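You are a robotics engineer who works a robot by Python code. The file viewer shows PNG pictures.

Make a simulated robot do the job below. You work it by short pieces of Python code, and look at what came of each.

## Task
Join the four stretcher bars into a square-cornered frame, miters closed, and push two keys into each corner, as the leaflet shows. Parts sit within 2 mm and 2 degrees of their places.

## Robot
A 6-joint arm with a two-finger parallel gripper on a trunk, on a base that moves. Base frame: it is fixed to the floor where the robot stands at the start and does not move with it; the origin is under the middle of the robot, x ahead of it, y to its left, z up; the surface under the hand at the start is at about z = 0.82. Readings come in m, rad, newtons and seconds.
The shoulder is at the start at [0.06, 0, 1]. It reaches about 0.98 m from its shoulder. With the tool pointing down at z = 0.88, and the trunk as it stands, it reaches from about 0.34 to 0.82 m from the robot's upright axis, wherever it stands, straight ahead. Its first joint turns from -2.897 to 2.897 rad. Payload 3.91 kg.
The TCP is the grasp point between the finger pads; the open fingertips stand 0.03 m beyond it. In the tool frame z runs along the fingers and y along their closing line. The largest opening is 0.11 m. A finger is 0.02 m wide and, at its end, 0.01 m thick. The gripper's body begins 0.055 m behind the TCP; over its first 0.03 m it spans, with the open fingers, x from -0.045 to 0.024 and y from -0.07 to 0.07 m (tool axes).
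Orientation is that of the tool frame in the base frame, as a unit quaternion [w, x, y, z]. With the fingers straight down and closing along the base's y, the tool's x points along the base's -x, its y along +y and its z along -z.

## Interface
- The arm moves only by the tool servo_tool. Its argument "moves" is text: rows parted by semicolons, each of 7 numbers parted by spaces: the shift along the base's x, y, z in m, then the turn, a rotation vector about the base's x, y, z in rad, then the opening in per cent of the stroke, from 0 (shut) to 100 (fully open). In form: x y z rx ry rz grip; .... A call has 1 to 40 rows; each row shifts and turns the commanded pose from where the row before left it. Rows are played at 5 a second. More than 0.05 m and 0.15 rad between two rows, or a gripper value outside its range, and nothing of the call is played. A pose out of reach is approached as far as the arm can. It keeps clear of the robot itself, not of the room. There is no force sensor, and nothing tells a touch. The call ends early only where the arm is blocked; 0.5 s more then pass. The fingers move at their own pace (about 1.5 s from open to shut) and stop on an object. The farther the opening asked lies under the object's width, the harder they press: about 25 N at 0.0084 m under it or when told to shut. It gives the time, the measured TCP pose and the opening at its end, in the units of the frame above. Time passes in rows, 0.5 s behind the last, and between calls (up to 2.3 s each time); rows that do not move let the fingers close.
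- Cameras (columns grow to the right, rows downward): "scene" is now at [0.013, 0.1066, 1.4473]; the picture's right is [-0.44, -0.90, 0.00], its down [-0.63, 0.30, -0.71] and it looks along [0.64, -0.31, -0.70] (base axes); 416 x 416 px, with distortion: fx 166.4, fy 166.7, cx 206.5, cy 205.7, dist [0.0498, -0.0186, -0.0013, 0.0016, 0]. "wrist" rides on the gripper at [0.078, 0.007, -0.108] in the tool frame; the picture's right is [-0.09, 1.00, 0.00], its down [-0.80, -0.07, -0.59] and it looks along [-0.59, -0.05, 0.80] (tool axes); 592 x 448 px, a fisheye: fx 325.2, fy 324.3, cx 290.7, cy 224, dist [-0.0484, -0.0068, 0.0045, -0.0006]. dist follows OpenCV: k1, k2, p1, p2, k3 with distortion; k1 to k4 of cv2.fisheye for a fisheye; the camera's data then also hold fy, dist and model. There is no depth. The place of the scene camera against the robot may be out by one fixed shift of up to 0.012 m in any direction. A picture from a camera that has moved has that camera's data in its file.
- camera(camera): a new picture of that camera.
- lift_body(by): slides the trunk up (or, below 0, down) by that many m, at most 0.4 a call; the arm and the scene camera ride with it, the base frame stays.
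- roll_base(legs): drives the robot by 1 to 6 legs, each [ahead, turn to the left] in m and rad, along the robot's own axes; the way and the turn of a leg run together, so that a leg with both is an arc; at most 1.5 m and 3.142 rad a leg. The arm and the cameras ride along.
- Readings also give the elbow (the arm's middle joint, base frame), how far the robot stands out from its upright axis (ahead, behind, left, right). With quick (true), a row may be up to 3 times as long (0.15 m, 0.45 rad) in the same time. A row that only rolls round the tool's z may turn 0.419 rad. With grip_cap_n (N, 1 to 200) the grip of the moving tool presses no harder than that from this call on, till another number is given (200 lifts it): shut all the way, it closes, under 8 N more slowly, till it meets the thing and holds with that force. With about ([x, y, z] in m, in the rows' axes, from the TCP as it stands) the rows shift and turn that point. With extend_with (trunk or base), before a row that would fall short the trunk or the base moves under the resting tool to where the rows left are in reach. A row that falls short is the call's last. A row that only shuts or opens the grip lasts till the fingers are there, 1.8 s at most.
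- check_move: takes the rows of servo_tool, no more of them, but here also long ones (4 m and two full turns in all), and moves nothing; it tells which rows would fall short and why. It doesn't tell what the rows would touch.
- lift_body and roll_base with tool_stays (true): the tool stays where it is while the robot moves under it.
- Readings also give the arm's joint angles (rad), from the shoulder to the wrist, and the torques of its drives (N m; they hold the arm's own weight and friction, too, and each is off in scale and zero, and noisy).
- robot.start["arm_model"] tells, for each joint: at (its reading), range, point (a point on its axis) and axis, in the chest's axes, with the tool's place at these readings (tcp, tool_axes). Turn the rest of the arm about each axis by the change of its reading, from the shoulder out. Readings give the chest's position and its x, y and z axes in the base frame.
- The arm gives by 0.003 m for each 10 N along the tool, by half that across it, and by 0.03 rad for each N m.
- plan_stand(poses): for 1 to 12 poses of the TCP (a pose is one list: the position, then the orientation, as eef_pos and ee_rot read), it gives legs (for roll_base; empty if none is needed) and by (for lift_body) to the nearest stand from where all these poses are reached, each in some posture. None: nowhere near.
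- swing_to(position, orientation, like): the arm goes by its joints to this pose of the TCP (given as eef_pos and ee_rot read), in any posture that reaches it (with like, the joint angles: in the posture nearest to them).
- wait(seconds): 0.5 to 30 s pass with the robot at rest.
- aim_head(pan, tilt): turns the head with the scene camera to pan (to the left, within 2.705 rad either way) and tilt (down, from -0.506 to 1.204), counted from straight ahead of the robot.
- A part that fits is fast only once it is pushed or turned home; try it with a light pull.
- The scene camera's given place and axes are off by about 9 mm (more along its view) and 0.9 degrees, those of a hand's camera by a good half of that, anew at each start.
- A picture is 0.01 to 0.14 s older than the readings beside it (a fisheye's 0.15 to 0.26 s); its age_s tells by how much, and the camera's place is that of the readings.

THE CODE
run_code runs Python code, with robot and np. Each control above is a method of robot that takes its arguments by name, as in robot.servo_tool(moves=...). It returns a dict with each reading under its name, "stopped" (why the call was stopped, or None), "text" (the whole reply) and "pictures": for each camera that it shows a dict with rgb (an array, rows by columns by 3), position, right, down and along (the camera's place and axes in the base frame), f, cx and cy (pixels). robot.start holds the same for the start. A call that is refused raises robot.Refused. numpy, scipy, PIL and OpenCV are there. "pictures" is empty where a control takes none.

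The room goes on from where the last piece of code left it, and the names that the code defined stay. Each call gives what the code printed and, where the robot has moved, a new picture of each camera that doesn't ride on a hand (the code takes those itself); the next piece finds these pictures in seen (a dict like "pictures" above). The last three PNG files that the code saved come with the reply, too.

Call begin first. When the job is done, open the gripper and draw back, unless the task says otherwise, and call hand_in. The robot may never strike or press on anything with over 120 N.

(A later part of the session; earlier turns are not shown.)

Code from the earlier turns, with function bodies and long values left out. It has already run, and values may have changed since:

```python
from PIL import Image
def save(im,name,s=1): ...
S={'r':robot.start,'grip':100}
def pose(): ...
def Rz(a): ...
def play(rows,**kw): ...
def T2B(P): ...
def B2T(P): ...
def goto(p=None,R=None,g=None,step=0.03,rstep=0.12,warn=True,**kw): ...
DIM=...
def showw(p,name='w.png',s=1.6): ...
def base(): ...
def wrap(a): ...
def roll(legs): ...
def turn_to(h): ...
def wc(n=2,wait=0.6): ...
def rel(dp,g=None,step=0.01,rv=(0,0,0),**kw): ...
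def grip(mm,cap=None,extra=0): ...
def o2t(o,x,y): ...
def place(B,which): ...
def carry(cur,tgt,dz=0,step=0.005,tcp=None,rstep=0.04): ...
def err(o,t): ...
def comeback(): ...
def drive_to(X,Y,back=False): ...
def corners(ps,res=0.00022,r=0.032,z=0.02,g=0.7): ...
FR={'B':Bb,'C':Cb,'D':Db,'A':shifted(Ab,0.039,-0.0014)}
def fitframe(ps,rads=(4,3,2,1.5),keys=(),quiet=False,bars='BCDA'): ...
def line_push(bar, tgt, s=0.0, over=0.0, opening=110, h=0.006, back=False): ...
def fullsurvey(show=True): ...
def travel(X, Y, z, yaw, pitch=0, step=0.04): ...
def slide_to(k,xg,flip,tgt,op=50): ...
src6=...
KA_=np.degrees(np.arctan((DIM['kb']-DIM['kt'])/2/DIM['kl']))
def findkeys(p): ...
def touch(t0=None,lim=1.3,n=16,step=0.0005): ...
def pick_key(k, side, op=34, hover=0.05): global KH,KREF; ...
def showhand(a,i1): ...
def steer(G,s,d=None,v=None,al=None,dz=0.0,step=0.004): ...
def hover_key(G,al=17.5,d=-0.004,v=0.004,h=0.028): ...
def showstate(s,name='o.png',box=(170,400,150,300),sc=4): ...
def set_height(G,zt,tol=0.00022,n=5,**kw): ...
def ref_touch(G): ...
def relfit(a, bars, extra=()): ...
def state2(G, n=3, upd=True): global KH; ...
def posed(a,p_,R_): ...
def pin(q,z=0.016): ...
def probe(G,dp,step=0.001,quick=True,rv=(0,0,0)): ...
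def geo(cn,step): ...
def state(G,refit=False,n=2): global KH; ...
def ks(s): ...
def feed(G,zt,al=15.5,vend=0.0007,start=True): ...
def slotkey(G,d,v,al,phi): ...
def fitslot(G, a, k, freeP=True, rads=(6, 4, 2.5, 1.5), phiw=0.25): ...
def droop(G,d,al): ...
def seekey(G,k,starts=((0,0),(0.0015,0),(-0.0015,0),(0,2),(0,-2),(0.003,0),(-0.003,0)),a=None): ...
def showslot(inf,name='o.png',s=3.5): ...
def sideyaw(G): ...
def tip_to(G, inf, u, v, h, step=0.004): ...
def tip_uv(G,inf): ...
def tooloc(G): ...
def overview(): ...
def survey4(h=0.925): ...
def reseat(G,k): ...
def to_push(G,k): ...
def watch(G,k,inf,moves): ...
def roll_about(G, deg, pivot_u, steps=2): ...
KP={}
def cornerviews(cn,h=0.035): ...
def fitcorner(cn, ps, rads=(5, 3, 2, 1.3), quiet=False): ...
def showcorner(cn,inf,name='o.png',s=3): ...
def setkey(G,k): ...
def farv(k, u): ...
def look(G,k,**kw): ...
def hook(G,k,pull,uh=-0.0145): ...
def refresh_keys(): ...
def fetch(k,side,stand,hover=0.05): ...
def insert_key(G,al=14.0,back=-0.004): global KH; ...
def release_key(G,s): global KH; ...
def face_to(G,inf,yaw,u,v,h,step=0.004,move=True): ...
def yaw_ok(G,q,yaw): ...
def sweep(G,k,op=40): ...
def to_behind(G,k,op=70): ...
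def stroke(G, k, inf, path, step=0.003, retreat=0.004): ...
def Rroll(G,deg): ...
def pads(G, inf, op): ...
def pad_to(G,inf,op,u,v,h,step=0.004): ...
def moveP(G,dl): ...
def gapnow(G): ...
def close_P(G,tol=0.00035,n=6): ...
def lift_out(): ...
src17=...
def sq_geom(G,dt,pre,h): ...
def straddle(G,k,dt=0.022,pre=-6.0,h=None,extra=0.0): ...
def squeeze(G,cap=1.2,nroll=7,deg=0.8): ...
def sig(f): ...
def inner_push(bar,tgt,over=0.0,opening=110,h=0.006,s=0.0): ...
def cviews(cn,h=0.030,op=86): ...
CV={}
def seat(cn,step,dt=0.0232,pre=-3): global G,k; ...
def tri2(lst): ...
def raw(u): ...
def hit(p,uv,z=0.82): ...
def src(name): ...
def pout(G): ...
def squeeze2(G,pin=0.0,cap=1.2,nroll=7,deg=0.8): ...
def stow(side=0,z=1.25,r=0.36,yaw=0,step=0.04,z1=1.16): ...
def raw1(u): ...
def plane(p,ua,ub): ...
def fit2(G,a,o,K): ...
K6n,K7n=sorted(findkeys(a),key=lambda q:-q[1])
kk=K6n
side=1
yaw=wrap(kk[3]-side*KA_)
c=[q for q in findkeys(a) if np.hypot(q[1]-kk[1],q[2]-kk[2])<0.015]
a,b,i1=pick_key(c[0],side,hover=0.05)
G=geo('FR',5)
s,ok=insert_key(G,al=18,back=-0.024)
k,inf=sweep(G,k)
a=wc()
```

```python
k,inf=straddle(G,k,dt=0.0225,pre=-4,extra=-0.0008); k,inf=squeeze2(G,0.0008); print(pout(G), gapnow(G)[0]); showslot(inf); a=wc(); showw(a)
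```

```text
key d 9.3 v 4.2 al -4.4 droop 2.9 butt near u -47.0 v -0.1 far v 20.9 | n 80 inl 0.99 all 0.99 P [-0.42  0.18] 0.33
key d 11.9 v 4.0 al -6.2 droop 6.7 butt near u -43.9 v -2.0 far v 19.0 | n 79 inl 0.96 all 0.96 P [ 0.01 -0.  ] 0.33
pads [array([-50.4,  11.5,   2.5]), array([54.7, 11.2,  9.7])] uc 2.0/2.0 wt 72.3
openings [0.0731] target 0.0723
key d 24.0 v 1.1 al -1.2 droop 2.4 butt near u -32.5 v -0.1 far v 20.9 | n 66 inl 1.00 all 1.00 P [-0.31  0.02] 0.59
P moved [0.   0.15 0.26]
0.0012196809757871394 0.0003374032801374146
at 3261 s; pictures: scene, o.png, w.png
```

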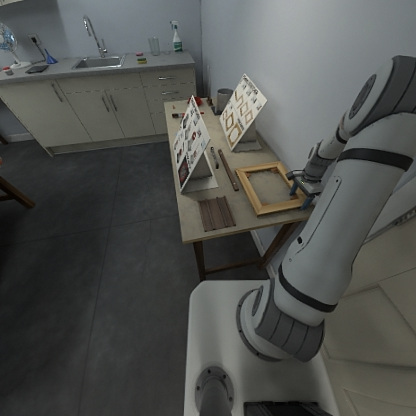

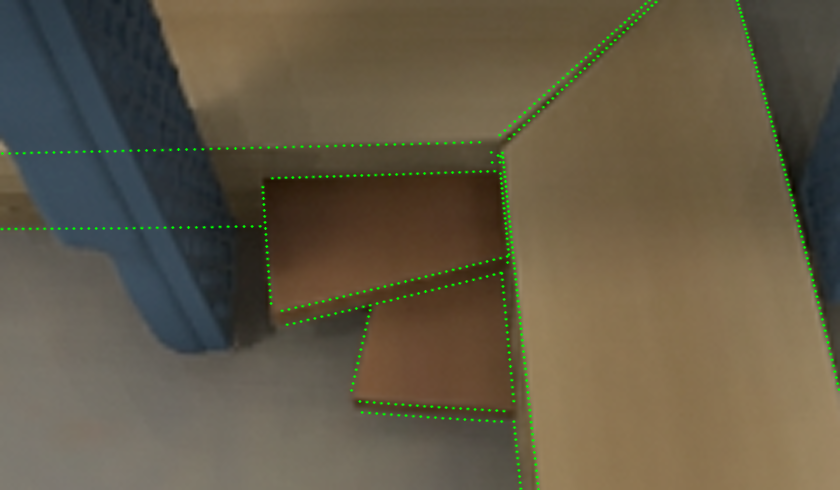

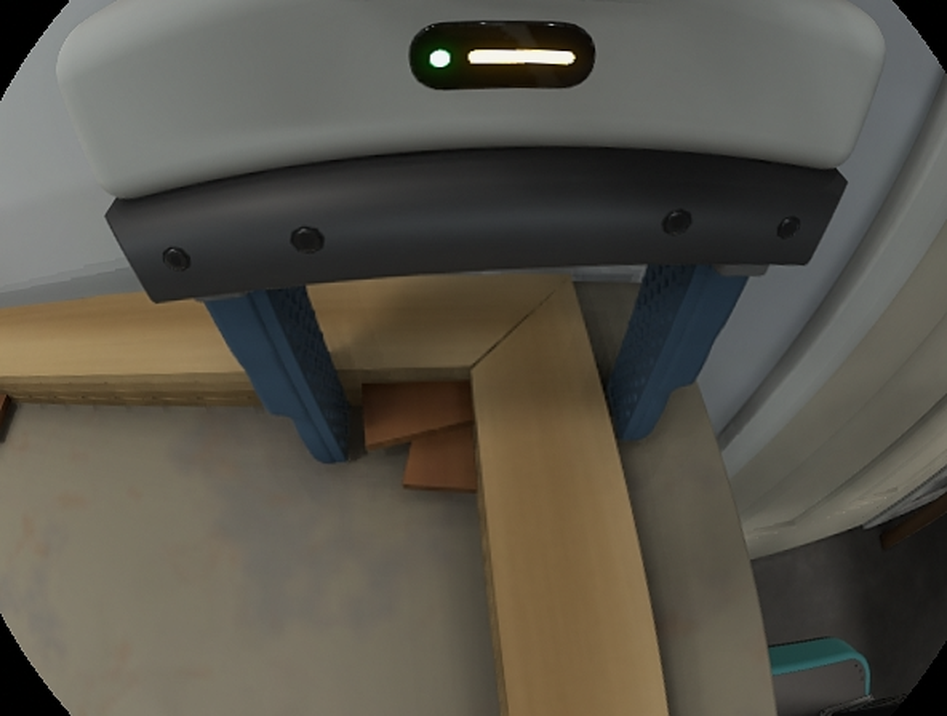

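```python
lift_out(); refresh_keys(); ps,inf=fullsurvey(False); refresh_keys()
def comeback(X=0.51):
    stow(); x=base()[0]
    if x>-0.08: roll([[float(-0.1-x),0]])
    drive_to(-0.1,-1.08,back=True); drive_to(X,-1.08,back=True); turn_to(78); roll([[0.05,0]]); print('at',np.round(base(),3))
i1=fetch(K7n,-1,(-0.1,0.45))
```

```text
n 3067 med 0.09 inl 0.99 B [ 0.9082 -0.4812 90.0136] {'C': [1.99, 0.1, -0.38], 'D': [-0.83, -1.2, 0.67], 'A': [1.92, -1.88, 0.32]} gaps {'FL': 0.54, 'NL': 1.94, 'NR': 0.39, 'FR': 0.34} ax {'B': [0.4, -0.4], 'C': [-0.1, 0.1], 'D': [-0.1, 0.1], 'A': [-0.1, 0.1]}
at [-0.109  0.447  0.828]
key [ 0.4019  0.5292 95.5121] 73 1.0
adj [-0.22  0.02] 6.87 [0.1  0.23 0.45]
adj [-0.41  0.13] 6.85 [ 0.09  0.21 -0.06]
touch [ 0.3  0.1 -2.6] width 0.0202 butt in tool [-1.07  0.18 30.31] yaw -6.75
ref [-0.    0.    0.   -0.09 -0.2  -0.01] after lift [-0.04 -0.07  0.   -0.06 -0.04  0.07] 71 1.0 0.0202
at 3339 s; pictures: scene, o.png
```

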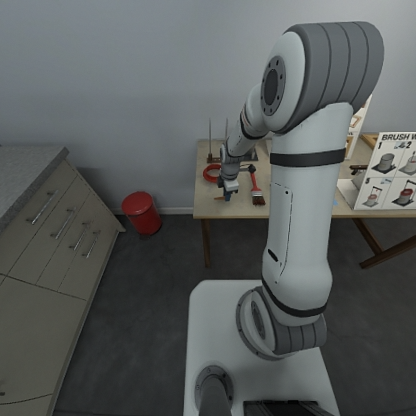

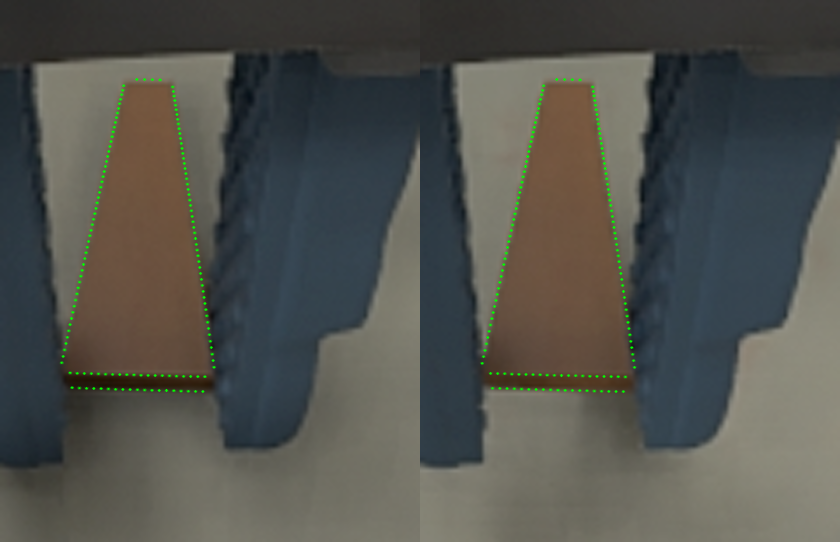

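```python
comeback(0.41); refresh_keys(); G=geo('NR',5); print(G)
al=17.0; back=-0.024
th=np.radians(al+KA_); lead=DIM['kt']*np.sin(th); vb=0.003+(-back)*0.12
hover_key(G,al=al,d=back-lead,v=vb); s=state(G,refit=True); print('hover',ks(s),s['ii']['x'].round(2),'inl %.2f'%s['inf']['inl'],S['r']['joint angles']); assert s['inf']['inl']>0.9 and s['ii']['inl']>0.9
steer(G,s,d=back-lead,v=vb,al=al,dz=0.003-s['zb'],step=0.006); s=state(G)
if s['zb']>0.002: steer(G,s,dz=0.0015-s['zb'])
F=touch(); grip(0,cap=2.5,extra=4); s=state(G,refit=True,n=3); print('touch',F.round(1),ks(s),s['ii']['x'].round(2)); zk0=pose()[0][2]
bias=s['zt']; showstate(s,box=(0,592,60,448),sc=2)
```

```text
at [ 0.434 -1.037 77.203]
{'c': array([ 0.691 , -0.5979]), 'u': array([ 0.0058, -1.    ]), 'v': array([1.    , 0.0058]), 'P': 'D', 'Q': 'A', 'up': False, 'side': -1, 'zb': 0.00543, 'ang': np.float64(-89.66710672851985), 'mouth': np.float64(0.013618563822591722), 'cn': 'NR', 'step': 5}
hover dfar -25.2 v 7.7 al 16.3 z 29.12/28.86 Pyaw 0.87 [ 0.06 -0.15  0.   -0.01 -0.37  0.41] inl 1.00 [0.319, 0.579, 0.0, 1.765, 0.0, 0.798, 2.887]
touch [ 0.1  0.4 -3.5] dfar -23.9 v 4.5 al 17.5 z 0.75/0.16 Pyaw 0.81 [-0.07  0.09  0.   -0.01 -0.29 -0.15]
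at 3394 s; pictures: scene, o.png
```

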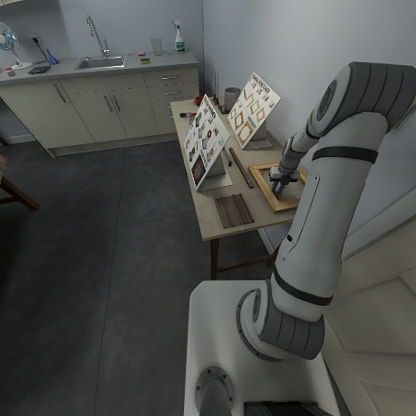

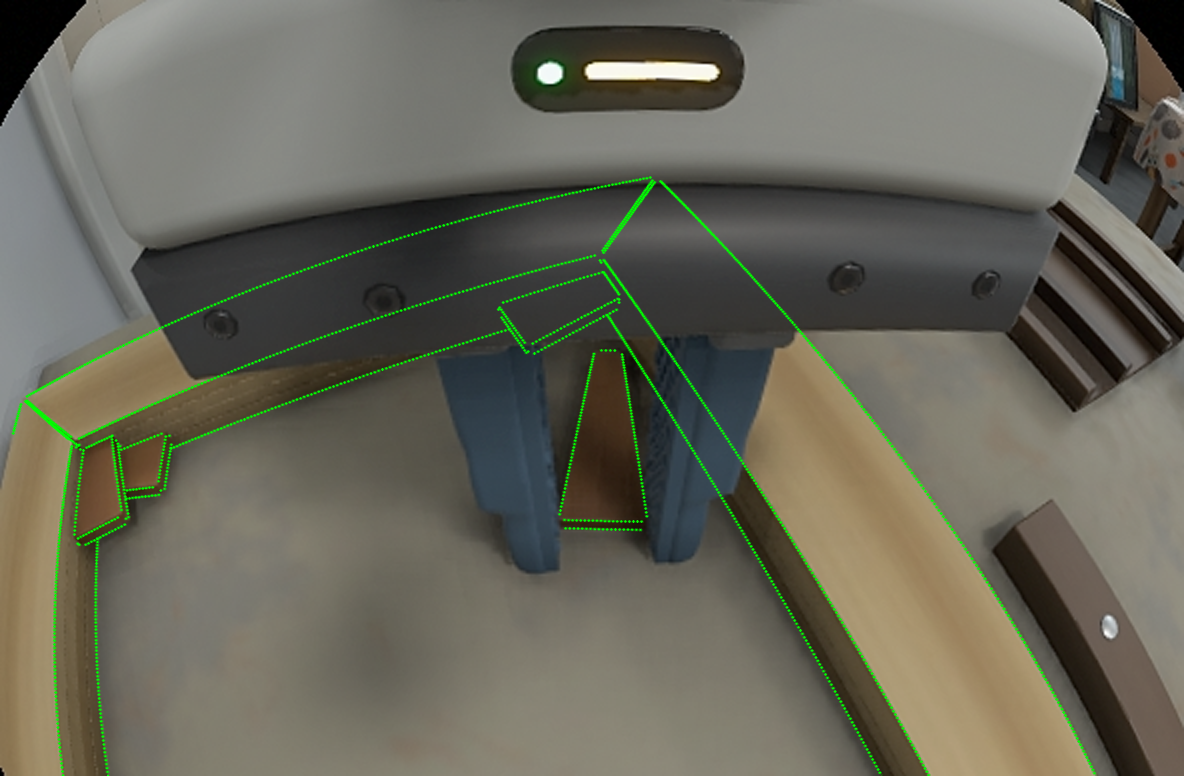

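```python
zt=DIM['z1']+0.00055+0.00045
rel([0,0,0.002]); s=state(G); steer(G,s,d=-0.005-lead,v=0.0036,al=al,dz=0.0018-s['zt'],step=0.002)
kd=Rz(G['ang']+G['side']*(al+KA_))[:,0]; rv=np.cross(kd,[0,0,1.])*np.radians(1.2); play([[0,0,0,*T2B(rv),S['grip']]])
s=state(G); print('under',ks(s),'kin h %.1f'%((pose()[0][2]-zk0)*1e3))
rel([0,0,zt-s['zt']+0.0003],step=0.002); s=state(G); print('up',ks(s),'kin h %.1f'%((pose()[0][2]-zk0)*1e3))
s,ok=feed(G,zt,al=al,vend=0.0006); print(ok,'kin h %.1f'%((pose()[0][2]-zk0)*1e3)); showstate(s)
```

```text
under dfar -4.4 v 3.4 al 17.0 z 2.83/1.22 Pyaw 0.89 kin h 1.2
up dfar -3.5 v 3.2 al 17.0 z 6.48/4.92 Pyaw 0.84 kin h 4.6
start dfar -1.0 v 2.5 al 17.0 z 6.05/4.44 Pyaw 0.90 dend 9.0
[jump [-1.5  0. ] 529 1.0 -> [-0.4 -0. ] 529 1.0 ]
(1.7 v1.9 z6.13 P0.01) (4.2 v1.2 z5.39 P0.01) (6.5 v1.6 z5.50 P0.00) (8.8 v-0.1 z5.68 P0.06)
end dfar 8.8 v -0.1 al 17.0 z 5.68/4.07 Pyaw 0.96 inl 1.00
True kin h 3.1
at 3412 s; pictures: scene, o.png
```

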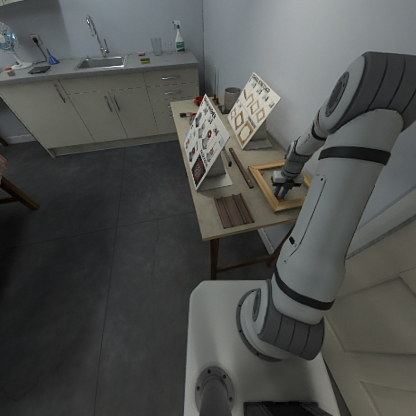

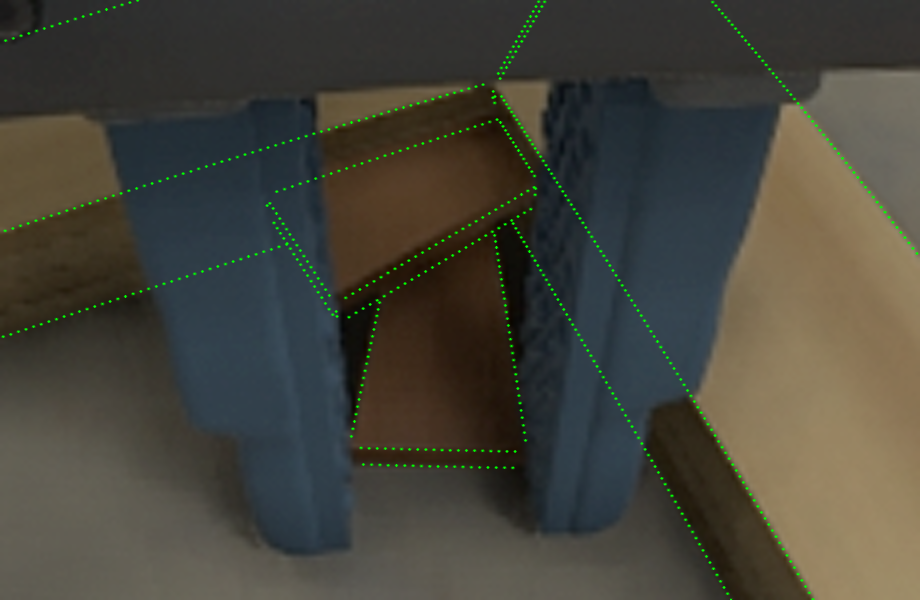

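```python
rel([*(G['v']*0.0006),0]); k,inf=release_key(G,s); showslot(inf,'w0.png'); k,inf=sweep(G,k); showslot(inf); a=wc(); showw(a); print(pout(G), gapnow(G)[0])
```

```text
before release dfar 8.9 v 0.8 al 17.0 z 5.38/3.78 Pyaw 0.96
open 20.299999999999997 0.024
key d 7.2 v 2.1 al 16.6 droop 7.4 butt near u -46.6 v 18.2 far v 37.5 | n 48 inl 1.00 all 0.78 P [ 0.5  -0.33] 0.62
key d 6.1 v 2.0 al 17.1 droop 5.0 butt near u -47.8 v 18.7 far v 37.9 | n 9 inl 1.00 all 0.93 P [0.14 0.02] 0.54
[jump [-1.1  0.7] 533 0.96 -> [-0.3  0.2] 530 0.81 ]
swept [-70.3  33.    2.2]
key d 8.1 v 2.4 al -1.7 droop 7.0 butt near u -48.0 v 0.7 far v 21.7 | n 55 inl 1.00 all 0.90 P [0.74 0.56] 1.52
0.0031430745322945514 0.002841835869342006
at 3443 s; pictures: scene, w0.png, o.png, w.png
```

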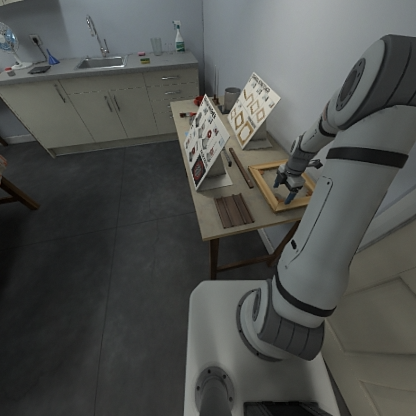

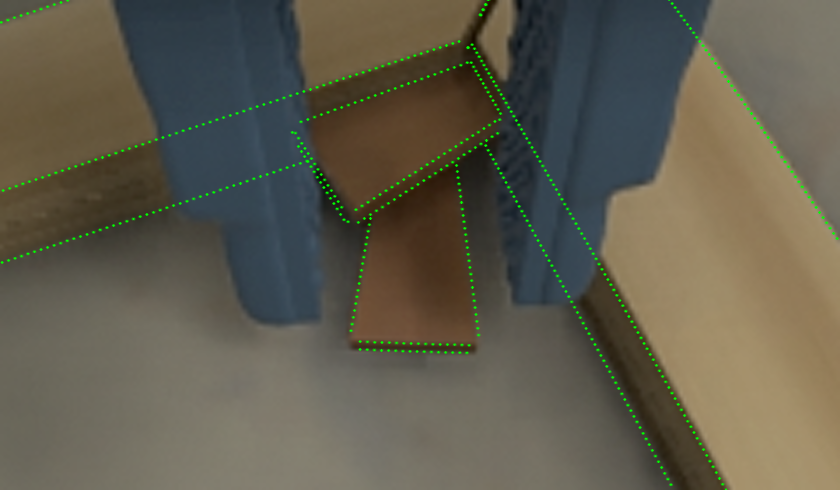

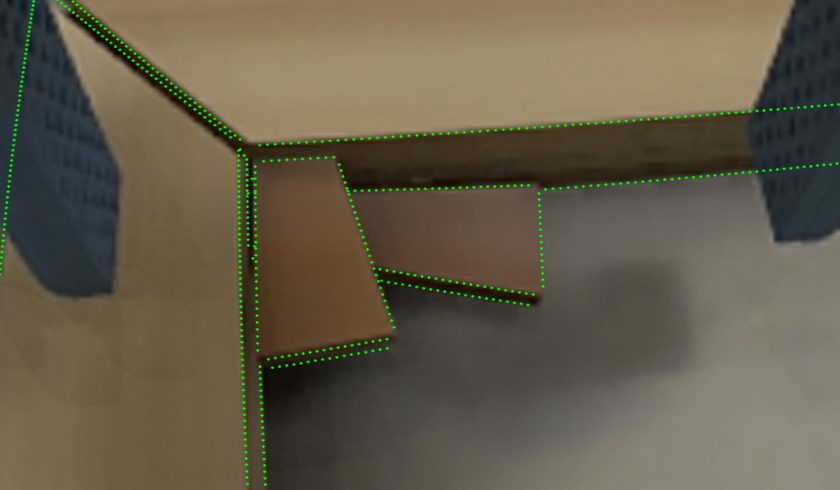

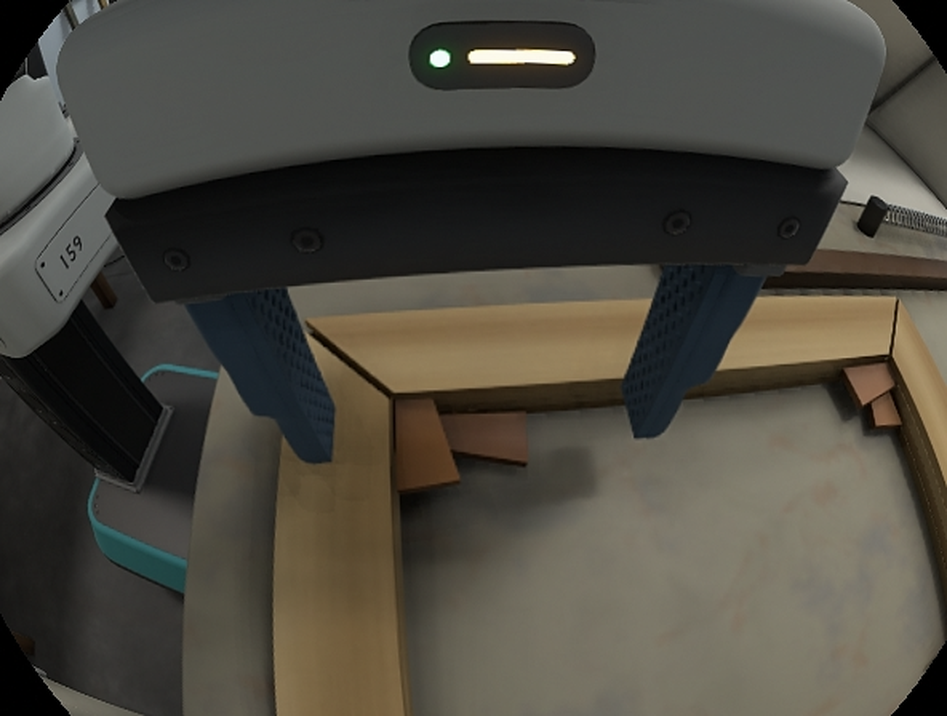

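```python
o=FR['A']; FR['A']=['long',*o2t(o,0,-0.001).tolist(),o[3]-0.4]; refresh_keys()
ps=survey4(); inf=fitframe(ps,(4,2.5),(),True); inf=fitframe(ps,(2,1.5)); save(corners(ps),'o.png')
```

```text
n 2167 med 0.08 inl 0.96 B [ 0.9084 -0.481  90.053 ] {'C': [2.06, 0.13, -0.4], 'D': [-1.57, -1.74, 1.04], 'A': [1.5, -3.94, -0.27]} gaps {'FL': 0.52, 'NL': 1.95, 'NR': 3.01, 'FR': 0.78} ax {'B': [0.4, -0.3], 'C': [-0.3, 0.2], 'D': [-0.1, 0.3], 'A': [-0.3, 0.4]}
at 3454 s; pictures: scene, o.png
```

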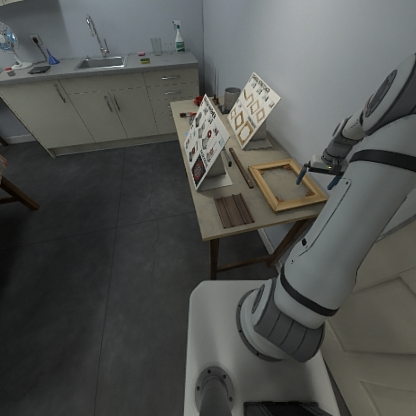

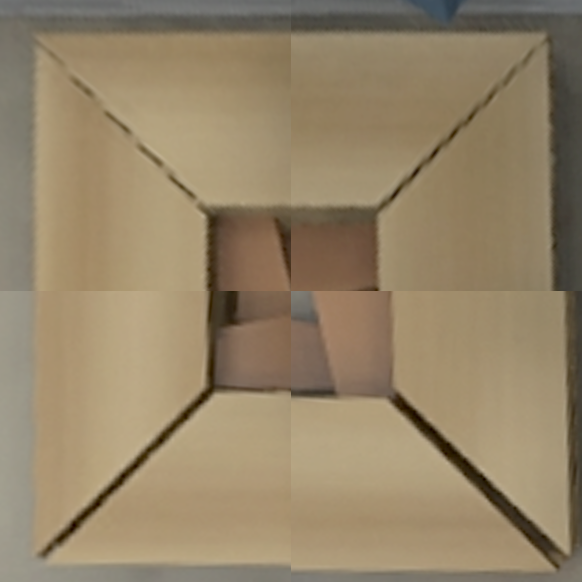

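```python
refresh_keys(); G=geo('NR',5)
k,inf=straddle(G,[0.008,0.002,-1.0,6.0],dt=0.022,pre=-6,extra=-0.0012); showslot(inf,'w0.png')
assert inf['inl']>0.9 and inf['kinl']>0.9 and k[2]<2
k,inf=squeeze2(G,0.0012); print(pout(G), gapnow(G)[0]); showslot(inf); a=wc(); showw(a)
```

```text
key d 8.2 v 2.9 al -1.3 droop 5.7 butt near u -48.1 v 1.7 far v 22.6 | n 53 inl 1.00 all 0.99 P [ 0.03 -0.08] 1.02
key d 8.3 v 3.0 al -1.6 droop 6.2 butt near u -47.9 v 1.4 far v 22.3 | n 56 inl 0.98 all 0.99 P [ 0.02 -0.01] 0.97
pads [array([-53.4,  11.9,   1.6]), array([55.7, 12. , 12.5])] uc 1.4/1.4 wt 73.5
openings [0.0743] target 0.0735
key d 22.6 v 2.4 al -2.6 droop 3.0 butt near u -33.8 v -0.2 far v 20.8 | n 24 inl 1.00 all 0.99 P [-0.31 -0.37] 0.25
P moved [-0.    0.39 -0.72]
0.001815919928165384 0.0021192705652102015
at 3474 s; pictures: scene, w0.png, o.png, w.png
```

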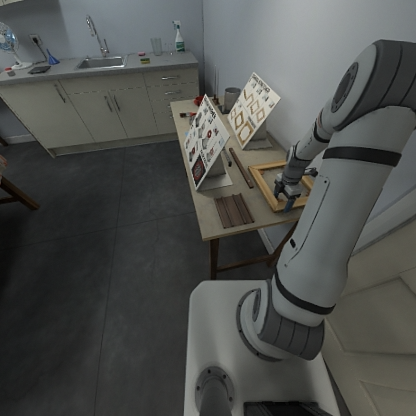

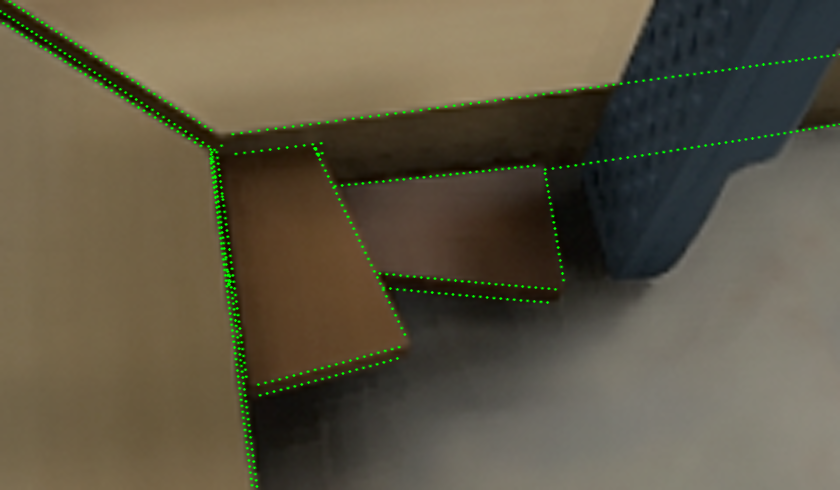

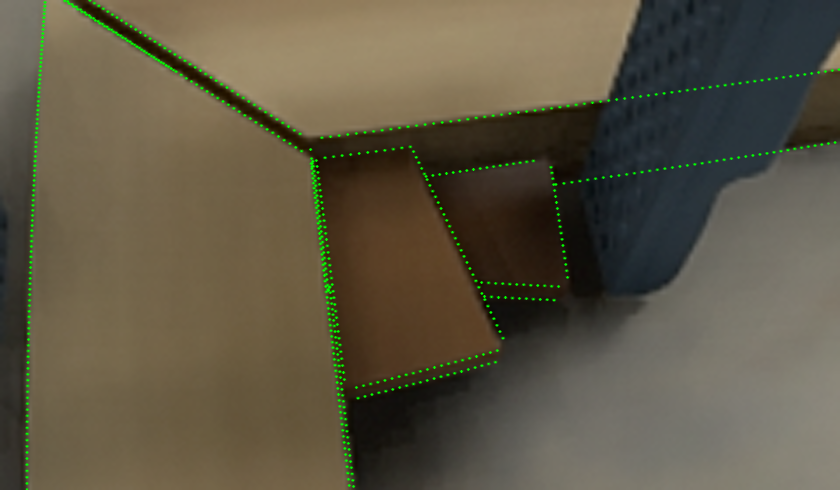

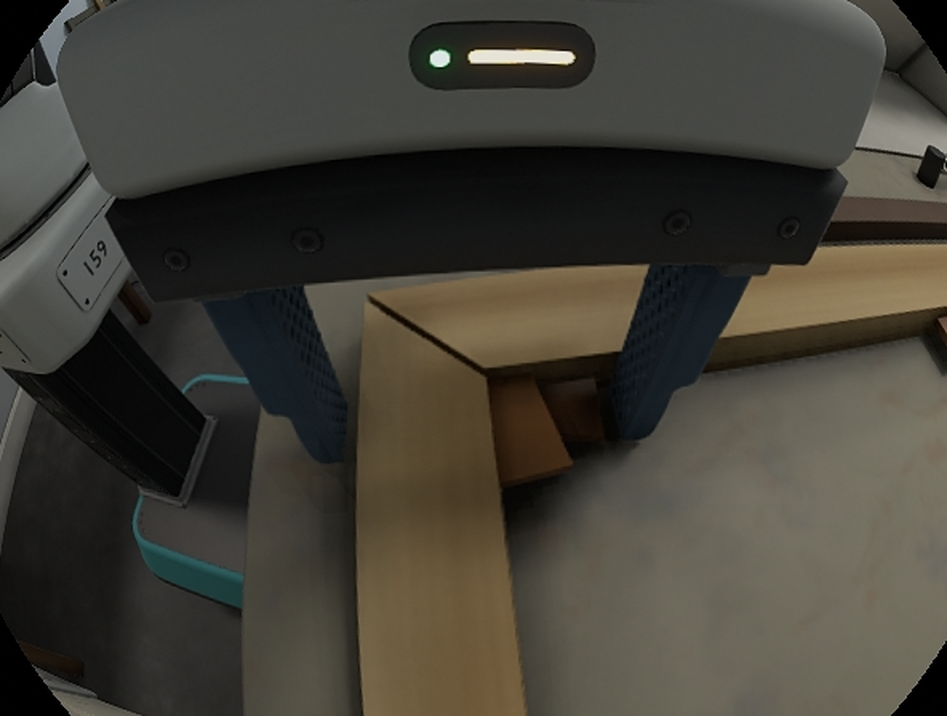

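```python
lift_out(); refresh_keys(); ps,inf=fullsurvey(); refresh_keys()
def allkeys(cns=('NR','NL','FL','FR'),show=True):
    ims=[]
    for cn in cns:
        CV[cn]=cviews(cn); o=fitcorner(cn,CV[cn]); showcorner(cn,o,'c.png',2.2); ims.append(np.array(Image.open('c.png').convert('RGB')))
    if show: save(np.vstack(ims),'c.png')
from PIL import Image
allkeys()
```

```text
n 3075 med 0.09 inl 0.99 B [ 0.908  -0.4815 90.0144] {'C': [1.91, 0.09, -0.42], 'D': [-1.17, -1.2, 0.31], 'A': [1.42, -3.8, -0.27]} gaps {'FL': 0.51, 'NL': 1.99, 'NR': 2.07, 'FR': 1.01} ax {'B': [0.3, -0.4], 'C': [-0.2, 0.1], 'D': [-0.0, 0.2], 'A': [-0.4, 0.3]}
('NR', 4) out 33.6 (d 22.9) v 0.2/0.0 al -0.2 droop 1.4 n 88 inl 1.00 sd [0.13 0.26 0.34 0.44] bars [-0.16 -0.04  0.14  0.01]
('NR', 5) out 33.6 (d 22.8) v 3.5/0.1 al -3.5 droop 1.9 n 71 inl 1.00 sd [0.15 0.49 0.58 0.5 ] bars [-0.16 -0.04  0.14  0.01]
('NL', 4) out 33.6 (d 22.9) v 1.5/2.5 al 1.0 droop 0.8 n 59 inl 0.98 sd [0.16 0.57 0.65 0.45] bars [-0.06  0.06 -0.08  0.  ]
('NL', 5) out 34.1 (d 22.4) v 1.4/0.8 al -0.6 droop 1.3 n 95 inl 1.00 sd [0.12 0.21 0.29 0.39] bars [-0.06  0.06 -0.08  0.  ]
('FL', 4) out 35.1 (d 21.4) v -0.0/0.3 al 0.3 droop 1.9 n 95 inl 1.00 sd [0.13 0.2  0.28 0.4 ] bars [-0.25  0.02  0.25  0.02]
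('FL', 5) out 33.3 (d 23.2) v 2.6/0.5 al -2.1 droop 1.7 n 62 inl 0.98 sd [0.17 0.56 0.66 0.49] bars [-0.25  0.02  0.25  0.02]
('FR', 4) out 33.7 (d 22.8) v 0.8/0.7 al -0.0 droop 1.7 n 68 inl 0.97 sd [0.17 0.56 0.65 0.51] bars [ 0.18 -0.03  0.29  0.12]
('FR', 5) out 32.9 (d 23.6) v 1.1/1.2 al 0.1 droop 1.5 n 102 inl 1.00 sd [0.15 0.27 0.38 0.53] bars [ 0.18 -0.03  0.29  0.12]
at 3545 s; pictures: scene, o.png, c.png
```

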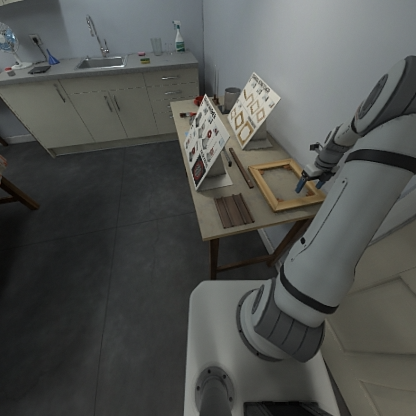

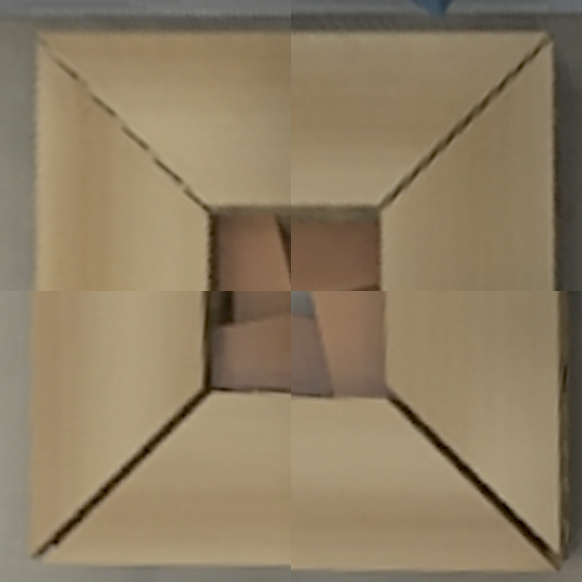

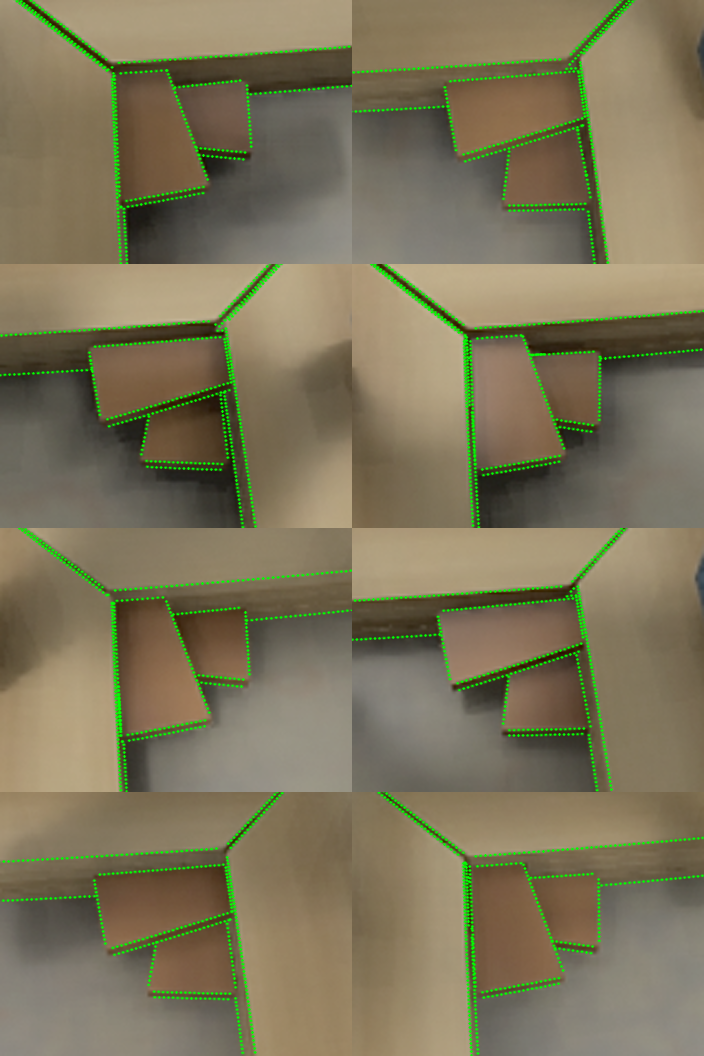

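```python
def closed(k,ax=0.0,lat=0.0,da=0.0):
    t=place(FR['B'],k); b={'C':(0.65,0.1,0.0),'D':(-0.45,-0.5,0.03),'A':(0.0,-0.3,0.0)}[k]
    return [t[0],*o2t(t,(b[0]+ax)*1e-3,(b[1]+lat)*1e-3).tolist(),wrap(t[3]+b[2]+da)]
def resid(): print({k:err(FR[k],closed(k)).tolist() for k in 'CDA'})
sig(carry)
goto(T2B([*B2T(pose()[0])[:2],0.92]))
slide_to('C',0,180,closed('C'),50); refresh_keys()
slide_to('D',0,0,closed('D'),50); refresh_keys()
ps=survey4(); inf=fitframe(ps,(4,2.5),(),True); inf=fitframe(ps,(2,1.5)); save(corners(ps),'o.png'); resid()
```

```text
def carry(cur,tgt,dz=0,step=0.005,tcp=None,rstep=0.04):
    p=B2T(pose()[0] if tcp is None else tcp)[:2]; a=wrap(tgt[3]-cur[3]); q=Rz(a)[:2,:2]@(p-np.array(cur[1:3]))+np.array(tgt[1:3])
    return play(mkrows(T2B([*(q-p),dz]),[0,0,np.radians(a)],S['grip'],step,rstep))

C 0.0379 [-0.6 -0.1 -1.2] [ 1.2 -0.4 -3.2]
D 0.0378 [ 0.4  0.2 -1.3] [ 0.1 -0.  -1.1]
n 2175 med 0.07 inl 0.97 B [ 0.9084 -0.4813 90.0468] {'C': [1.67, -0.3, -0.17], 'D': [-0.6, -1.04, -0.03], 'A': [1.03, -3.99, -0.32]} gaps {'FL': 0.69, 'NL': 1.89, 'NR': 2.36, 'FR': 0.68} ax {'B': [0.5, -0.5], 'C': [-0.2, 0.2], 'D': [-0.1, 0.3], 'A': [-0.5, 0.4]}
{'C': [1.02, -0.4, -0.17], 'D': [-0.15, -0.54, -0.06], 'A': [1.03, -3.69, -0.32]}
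at 3582 s; pictures: scene, o.png
```

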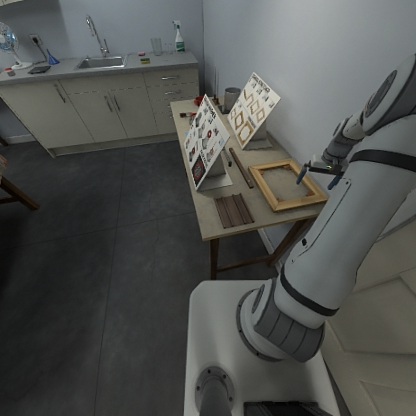

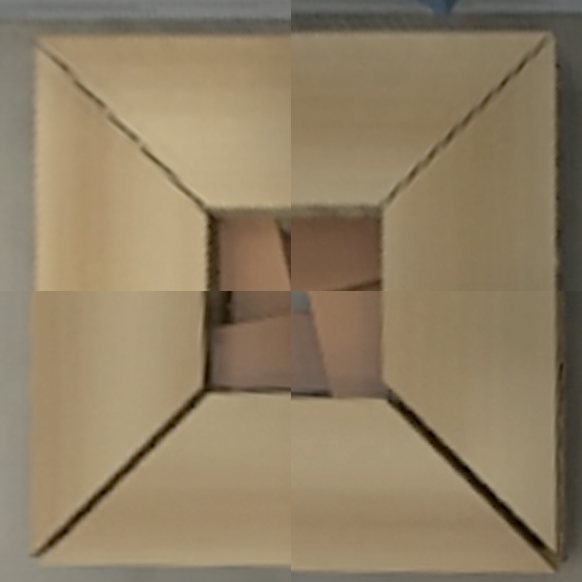

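```python
refresh_keys(); slide_to('A',0.020,180,closed('A',-0.3,0.0),48); refresh_keys()
ps=survey4(); inf=fitframe(ps,(4,2.5),(),True); inf=fitframe(ps,(2,1.5)); save(corners(ps),'o.png'); resid()
```

```text
A 0.038 [ 0.1  1.4 -1.7] [ 0.4  0.4 -0.3]
n 2128 med 0.08 inl 0.97 B [ 0.9081 -0.4812 90.0287] {'C': [0.76, -0.67, -0.5], 'D': [-0.15, -0.88, 0.01], 'A': [-0.48, 0.06, 0.25]} gaps {'FL': 0.24, 'NL': 0.39, 'NR': 0.37, 'FR': 0.45} ax {'B': [0.2, -0.3], 'C': [0.0, 0.2], 'D': [-0.2, 0.0], 'A': [-0.0, 0.0]}
{'C': [0.11, -0.77, -0.5], 'D': [0.3, -0.38, -0.02], 'A': [-0.48, 0.36, 0.25]}
at 3605 s; pictures: scene, o.png
```

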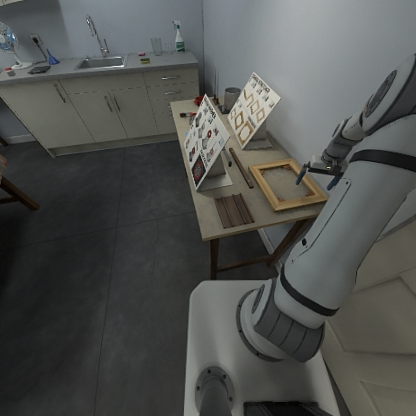

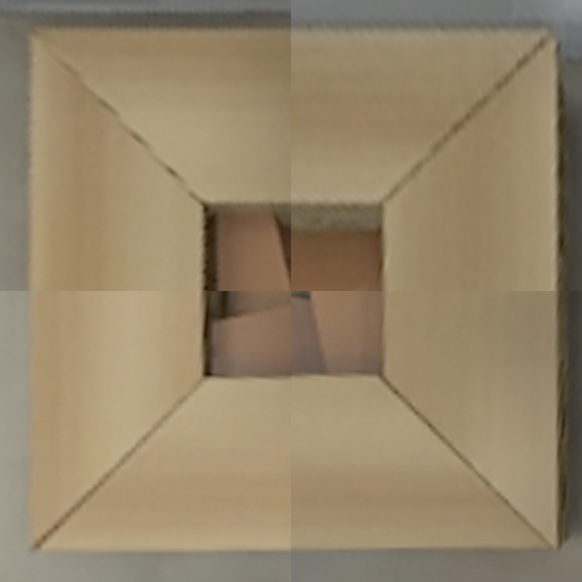

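```python
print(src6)
refresh_keys(); line_push('C',closed('C'),0.0,0.0000,110); refresh_keys()
line_push('D',closed('D'),0.0,0.0000,110); refresh_keys()
ps,inf=fullsurvey(); resid()
```

```text
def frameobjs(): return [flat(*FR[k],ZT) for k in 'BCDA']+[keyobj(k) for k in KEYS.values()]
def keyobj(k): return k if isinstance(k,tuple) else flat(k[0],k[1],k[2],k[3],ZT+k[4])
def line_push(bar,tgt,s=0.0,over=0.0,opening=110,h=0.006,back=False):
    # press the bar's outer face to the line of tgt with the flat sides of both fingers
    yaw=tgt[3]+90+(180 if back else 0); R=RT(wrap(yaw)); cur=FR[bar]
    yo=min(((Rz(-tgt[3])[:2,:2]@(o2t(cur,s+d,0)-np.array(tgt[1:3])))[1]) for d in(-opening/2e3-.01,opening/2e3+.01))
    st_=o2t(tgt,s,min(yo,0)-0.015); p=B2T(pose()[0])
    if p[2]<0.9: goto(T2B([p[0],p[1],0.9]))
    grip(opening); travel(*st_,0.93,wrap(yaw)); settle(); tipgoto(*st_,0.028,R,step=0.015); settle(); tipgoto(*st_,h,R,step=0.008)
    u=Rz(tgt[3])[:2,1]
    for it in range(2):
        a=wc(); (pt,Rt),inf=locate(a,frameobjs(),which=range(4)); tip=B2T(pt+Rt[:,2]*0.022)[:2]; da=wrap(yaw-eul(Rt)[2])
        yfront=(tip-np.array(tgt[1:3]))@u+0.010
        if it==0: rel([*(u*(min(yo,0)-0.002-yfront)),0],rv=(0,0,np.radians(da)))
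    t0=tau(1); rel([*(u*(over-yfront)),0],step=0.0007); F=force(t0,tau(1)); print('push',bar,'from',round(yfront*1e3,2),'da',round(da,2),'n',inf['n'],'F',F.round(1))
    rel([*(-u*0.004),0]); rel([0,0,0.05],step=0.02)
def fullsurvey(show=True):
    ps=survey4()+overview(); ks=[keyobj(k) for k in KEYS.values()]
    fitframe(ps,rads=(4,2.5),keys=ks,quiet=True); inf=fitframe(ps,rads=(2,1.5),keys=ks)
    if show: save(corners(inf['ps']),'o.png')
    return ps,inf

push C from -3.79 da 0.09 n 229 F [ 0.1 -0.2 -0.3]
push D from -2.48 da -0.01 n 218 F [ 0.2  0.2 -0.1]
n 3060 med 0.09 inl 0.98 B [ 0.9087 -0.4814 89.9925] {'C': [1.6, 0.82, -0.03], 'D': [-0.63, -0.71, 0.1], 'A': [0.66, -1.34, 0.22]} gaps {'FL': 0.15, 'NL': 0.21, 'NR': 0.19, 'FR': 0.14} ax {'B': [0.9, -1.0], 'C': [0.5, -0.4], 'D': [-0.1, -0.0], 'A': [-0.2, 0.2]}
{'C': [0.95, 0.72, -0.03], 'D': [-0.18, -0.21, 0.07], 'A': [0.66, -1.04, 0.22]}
at 3650 s; pictures: scene, o.png
```

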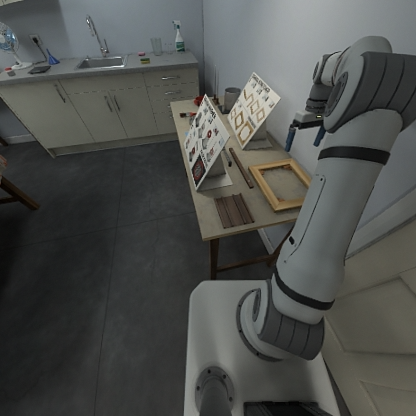

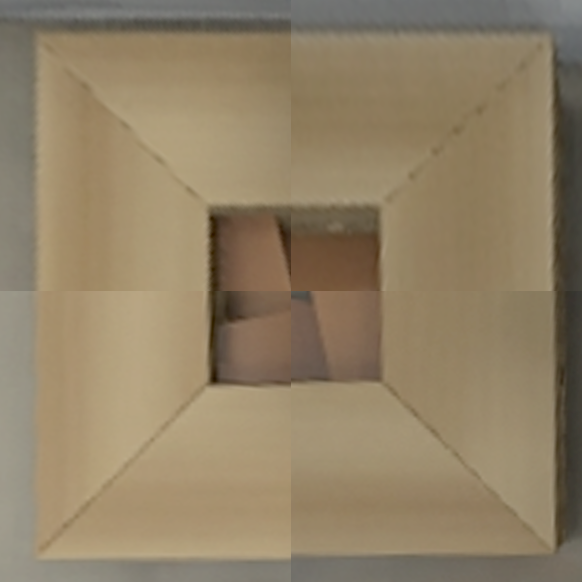

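```python
refresh_keys(); allkeys()
```

```text
('NR', 4) out 34.1 (d 22.4) v 0.3/0.1 al -0.2 droop 1.5 n 91 inl 1.00 sd [0.13 0.25 0.33 0.45] bars [-0.11 -0.04  0.07  0.03]
('NR', 5) out 34.8 (d 21.7) v 1.1/0.9 al -0.2 droop 2.3 n 72 inl 1.00 sd [0.15 0.43 0.51 0.47] bars [-0.11 -0.04  0.07  0.03]
('NL', 4) out 33.5 (d 23.0) v 0.2/0.1 al -0.2 droop 1.5 n 67 inl 0.99 sd [0.17 0.61 0.71 0.51] bars [0.07 0.01 0.19 0.05]
('NL', 5) out 34.5 (d 22.0) v 1.2/0.4 al -0.8 droop 1.7 n 99 inl 1.00 sd [0.11 0.2  0.27 0.4 ] bars [0.07 0.01 0.19 0.05]
('FL', 4) out 35.4 (d 21.1) v 0.1/-0.0 al -0.1 droop 2.2 n 100 inl 1.00 sd [0.12 0.2  0.28 0.4 ] bars [ 0.43 -0.01  0.41  0.02]
('FL', 5) out 33.7 (d 22.8) v 0.9/0.6 al -0.3 droop 1.8 n 71 inl 0.97 sd [0.19 0.56 0.67 0.5 ] bars [ 0.43 -0.01  0.41  0.02]
('FR', 4) out 33.8 (d 22.7) v 0.3/0.1 al -0.1 droop 1.2 n 70 inl 1.00 sd [0.2  0.6  0.72 0.52] bars [-0.08  0.02  0.05  0.06]
('FR', 5) out 32.7 (d 23.8) v 0.6/0.0 al -0.6 droop 1.3 n 95 inl 0.99 sd [0.14 0.27 0.36 0.47] bars [-0.08  0.02  0.05  0.06]
at 3701 s; pictures: scene, c.png
```

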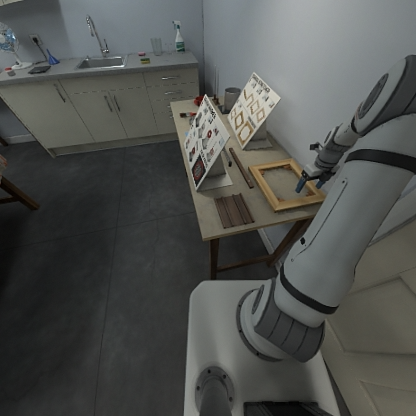

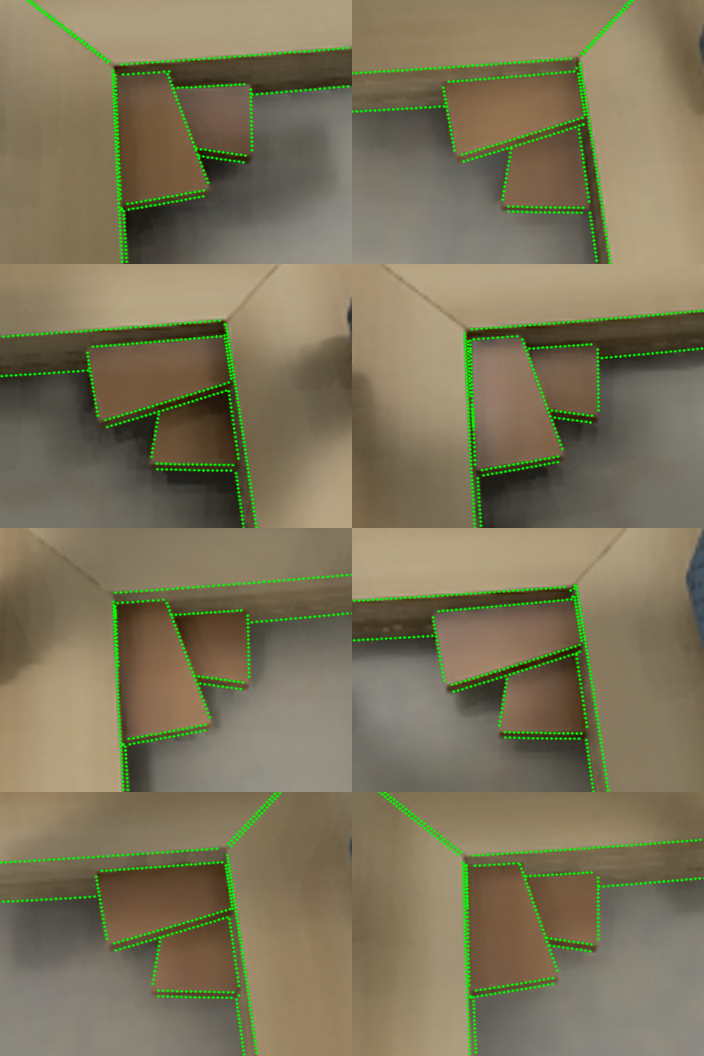

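```python
s17=src17.replace("def straddle(G,k,dt=0.022,pre=-6.0,h=None,extra=0.0):","def straddle(G,k,dt=0.022,pre=-6.0,h=None,extra=0.0,margin=0.007):").replace("+uc)+0.007)","+uc)+margin)").replace("op/2-(0.0564-k[0])-0.003)","op/2-(0.0564-k[0])-margin*0.4)")
exec(s17)
goto(T2B([0.80,B2T(pose()[0])[1],0.92]))
G=geo('FL',4); t0=None
k,inf=straddle(G,list(KP[('FL',4)]),dt=0.0232,pre=-7,extra=-0.0005,margin=0.005); showslot(inf); a=wc(); showw(a); print(S['r']['opening'],B2T(pose()[0]))
```

```text
key d 21.1 v 0.0 al -0.2 droop 2.5 butt near u -35.4 v -0.2 far v 20.8 | n 48 inl 1.00 all 0.95 P [ 0.14 -0.03] 89.96
key d 20.9 v 0.0 al -0.2 droop 2.7 butt near u -35.6 v -0.1 far v 20.8 | n 75 inl 1.00 all 0.94 P [-0.02  0.  ] 90.06
pads [array([-37.9,  11.6,   2.8]), array([43. , 11.8, 12.5])] uc 2.9/2.9 wt 71.9
0.0814 [ 0.8696 -0.3799  0.8562]
at 3717 s; pictures: scene, o.png, w.png
```

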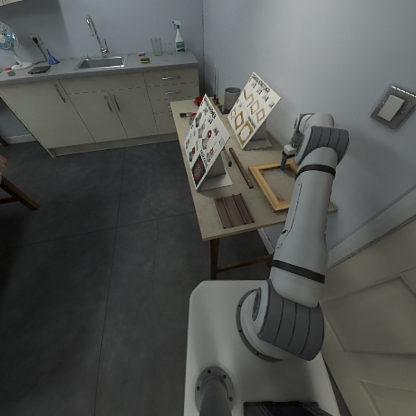

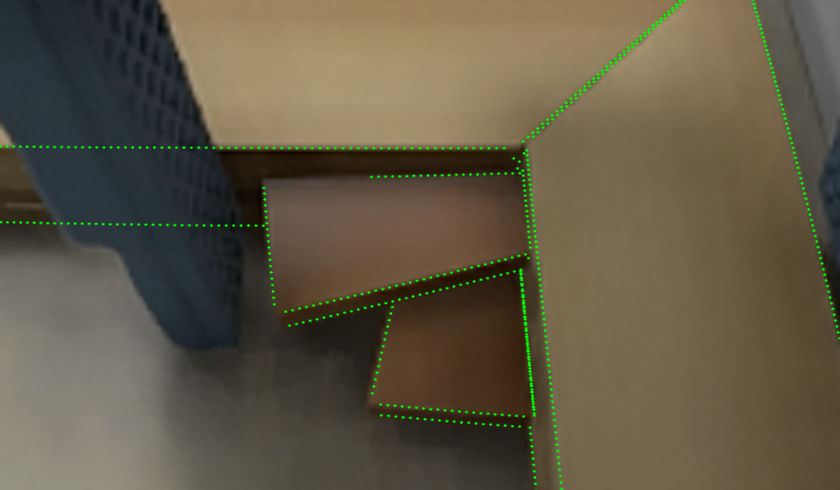

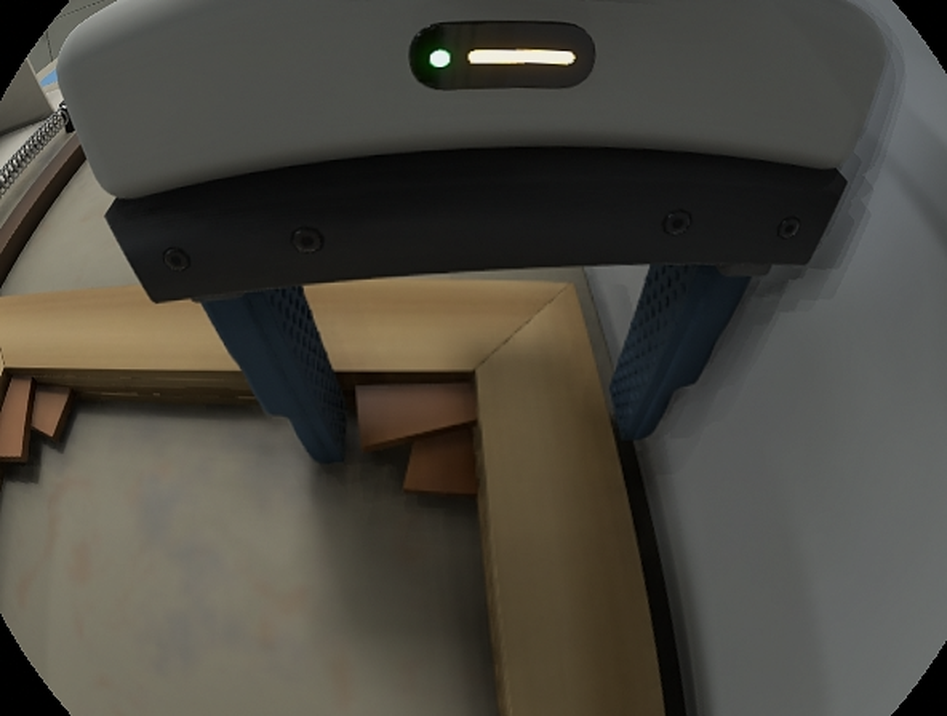

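```python
wt=G['wt']; w=grip(wt*1e3+0.7,cap=1.2,extra=8); print(w,wt)
if w>wt+0.0012: w=grip(wt*1e3+0.7,cap=2.5,extra=6); print(w)
moveP(G,0.0005); refresh_keys(); grip(w*1e3+6,cap=200); k,inf=look(G,[0.0232,0.0001,0.0,2.3]); print(gapnow(G)[0]); showslot(inf)
rel([-0.001,0,0.012],step=0.004); rel([-0.006,0,0.03],step=0.015); rel([-0.03,0,0.02],step=0.02); refresh_keys(); ps,inf=fullsurvey(False); resid()
```

```text
0.0731 0.07185208416963024
0.0731
key d 22.4 v -0.1 al -0.1 droop 2.3 butt near u -34.1 v -0.2 far v 20.8 | n 50 inl 1.00 all 0.93 P [ 0.61 -0.02] 90.15
0.00020169580770168754
n 3001 med 0.08 inl 0.99 B [ 0.9085 -0.4811 90.0647] {'C': [1.35, 0.59, -0.03], 'D': [-0.56, -0.52, 0.03], 'A': [0.39, -1.1, 0.17]} gaps {'FL': 0.16, 'NL': 0.18, 'NR': 0.2, 'FR': 0.1} ax {'B': [0.8, -0.8], 'C': [0.4, -0.3], 'D': [-0.0, 0.1], 'A': [-0.1, 0.0]}
{'C': [0.7, 0.49, -0.03], 'D': [-0.11, -0.02, 0.0], 'A': [0.39, -0.8, 0.17]}
at 3743 s; pictures: scene, o.png
```

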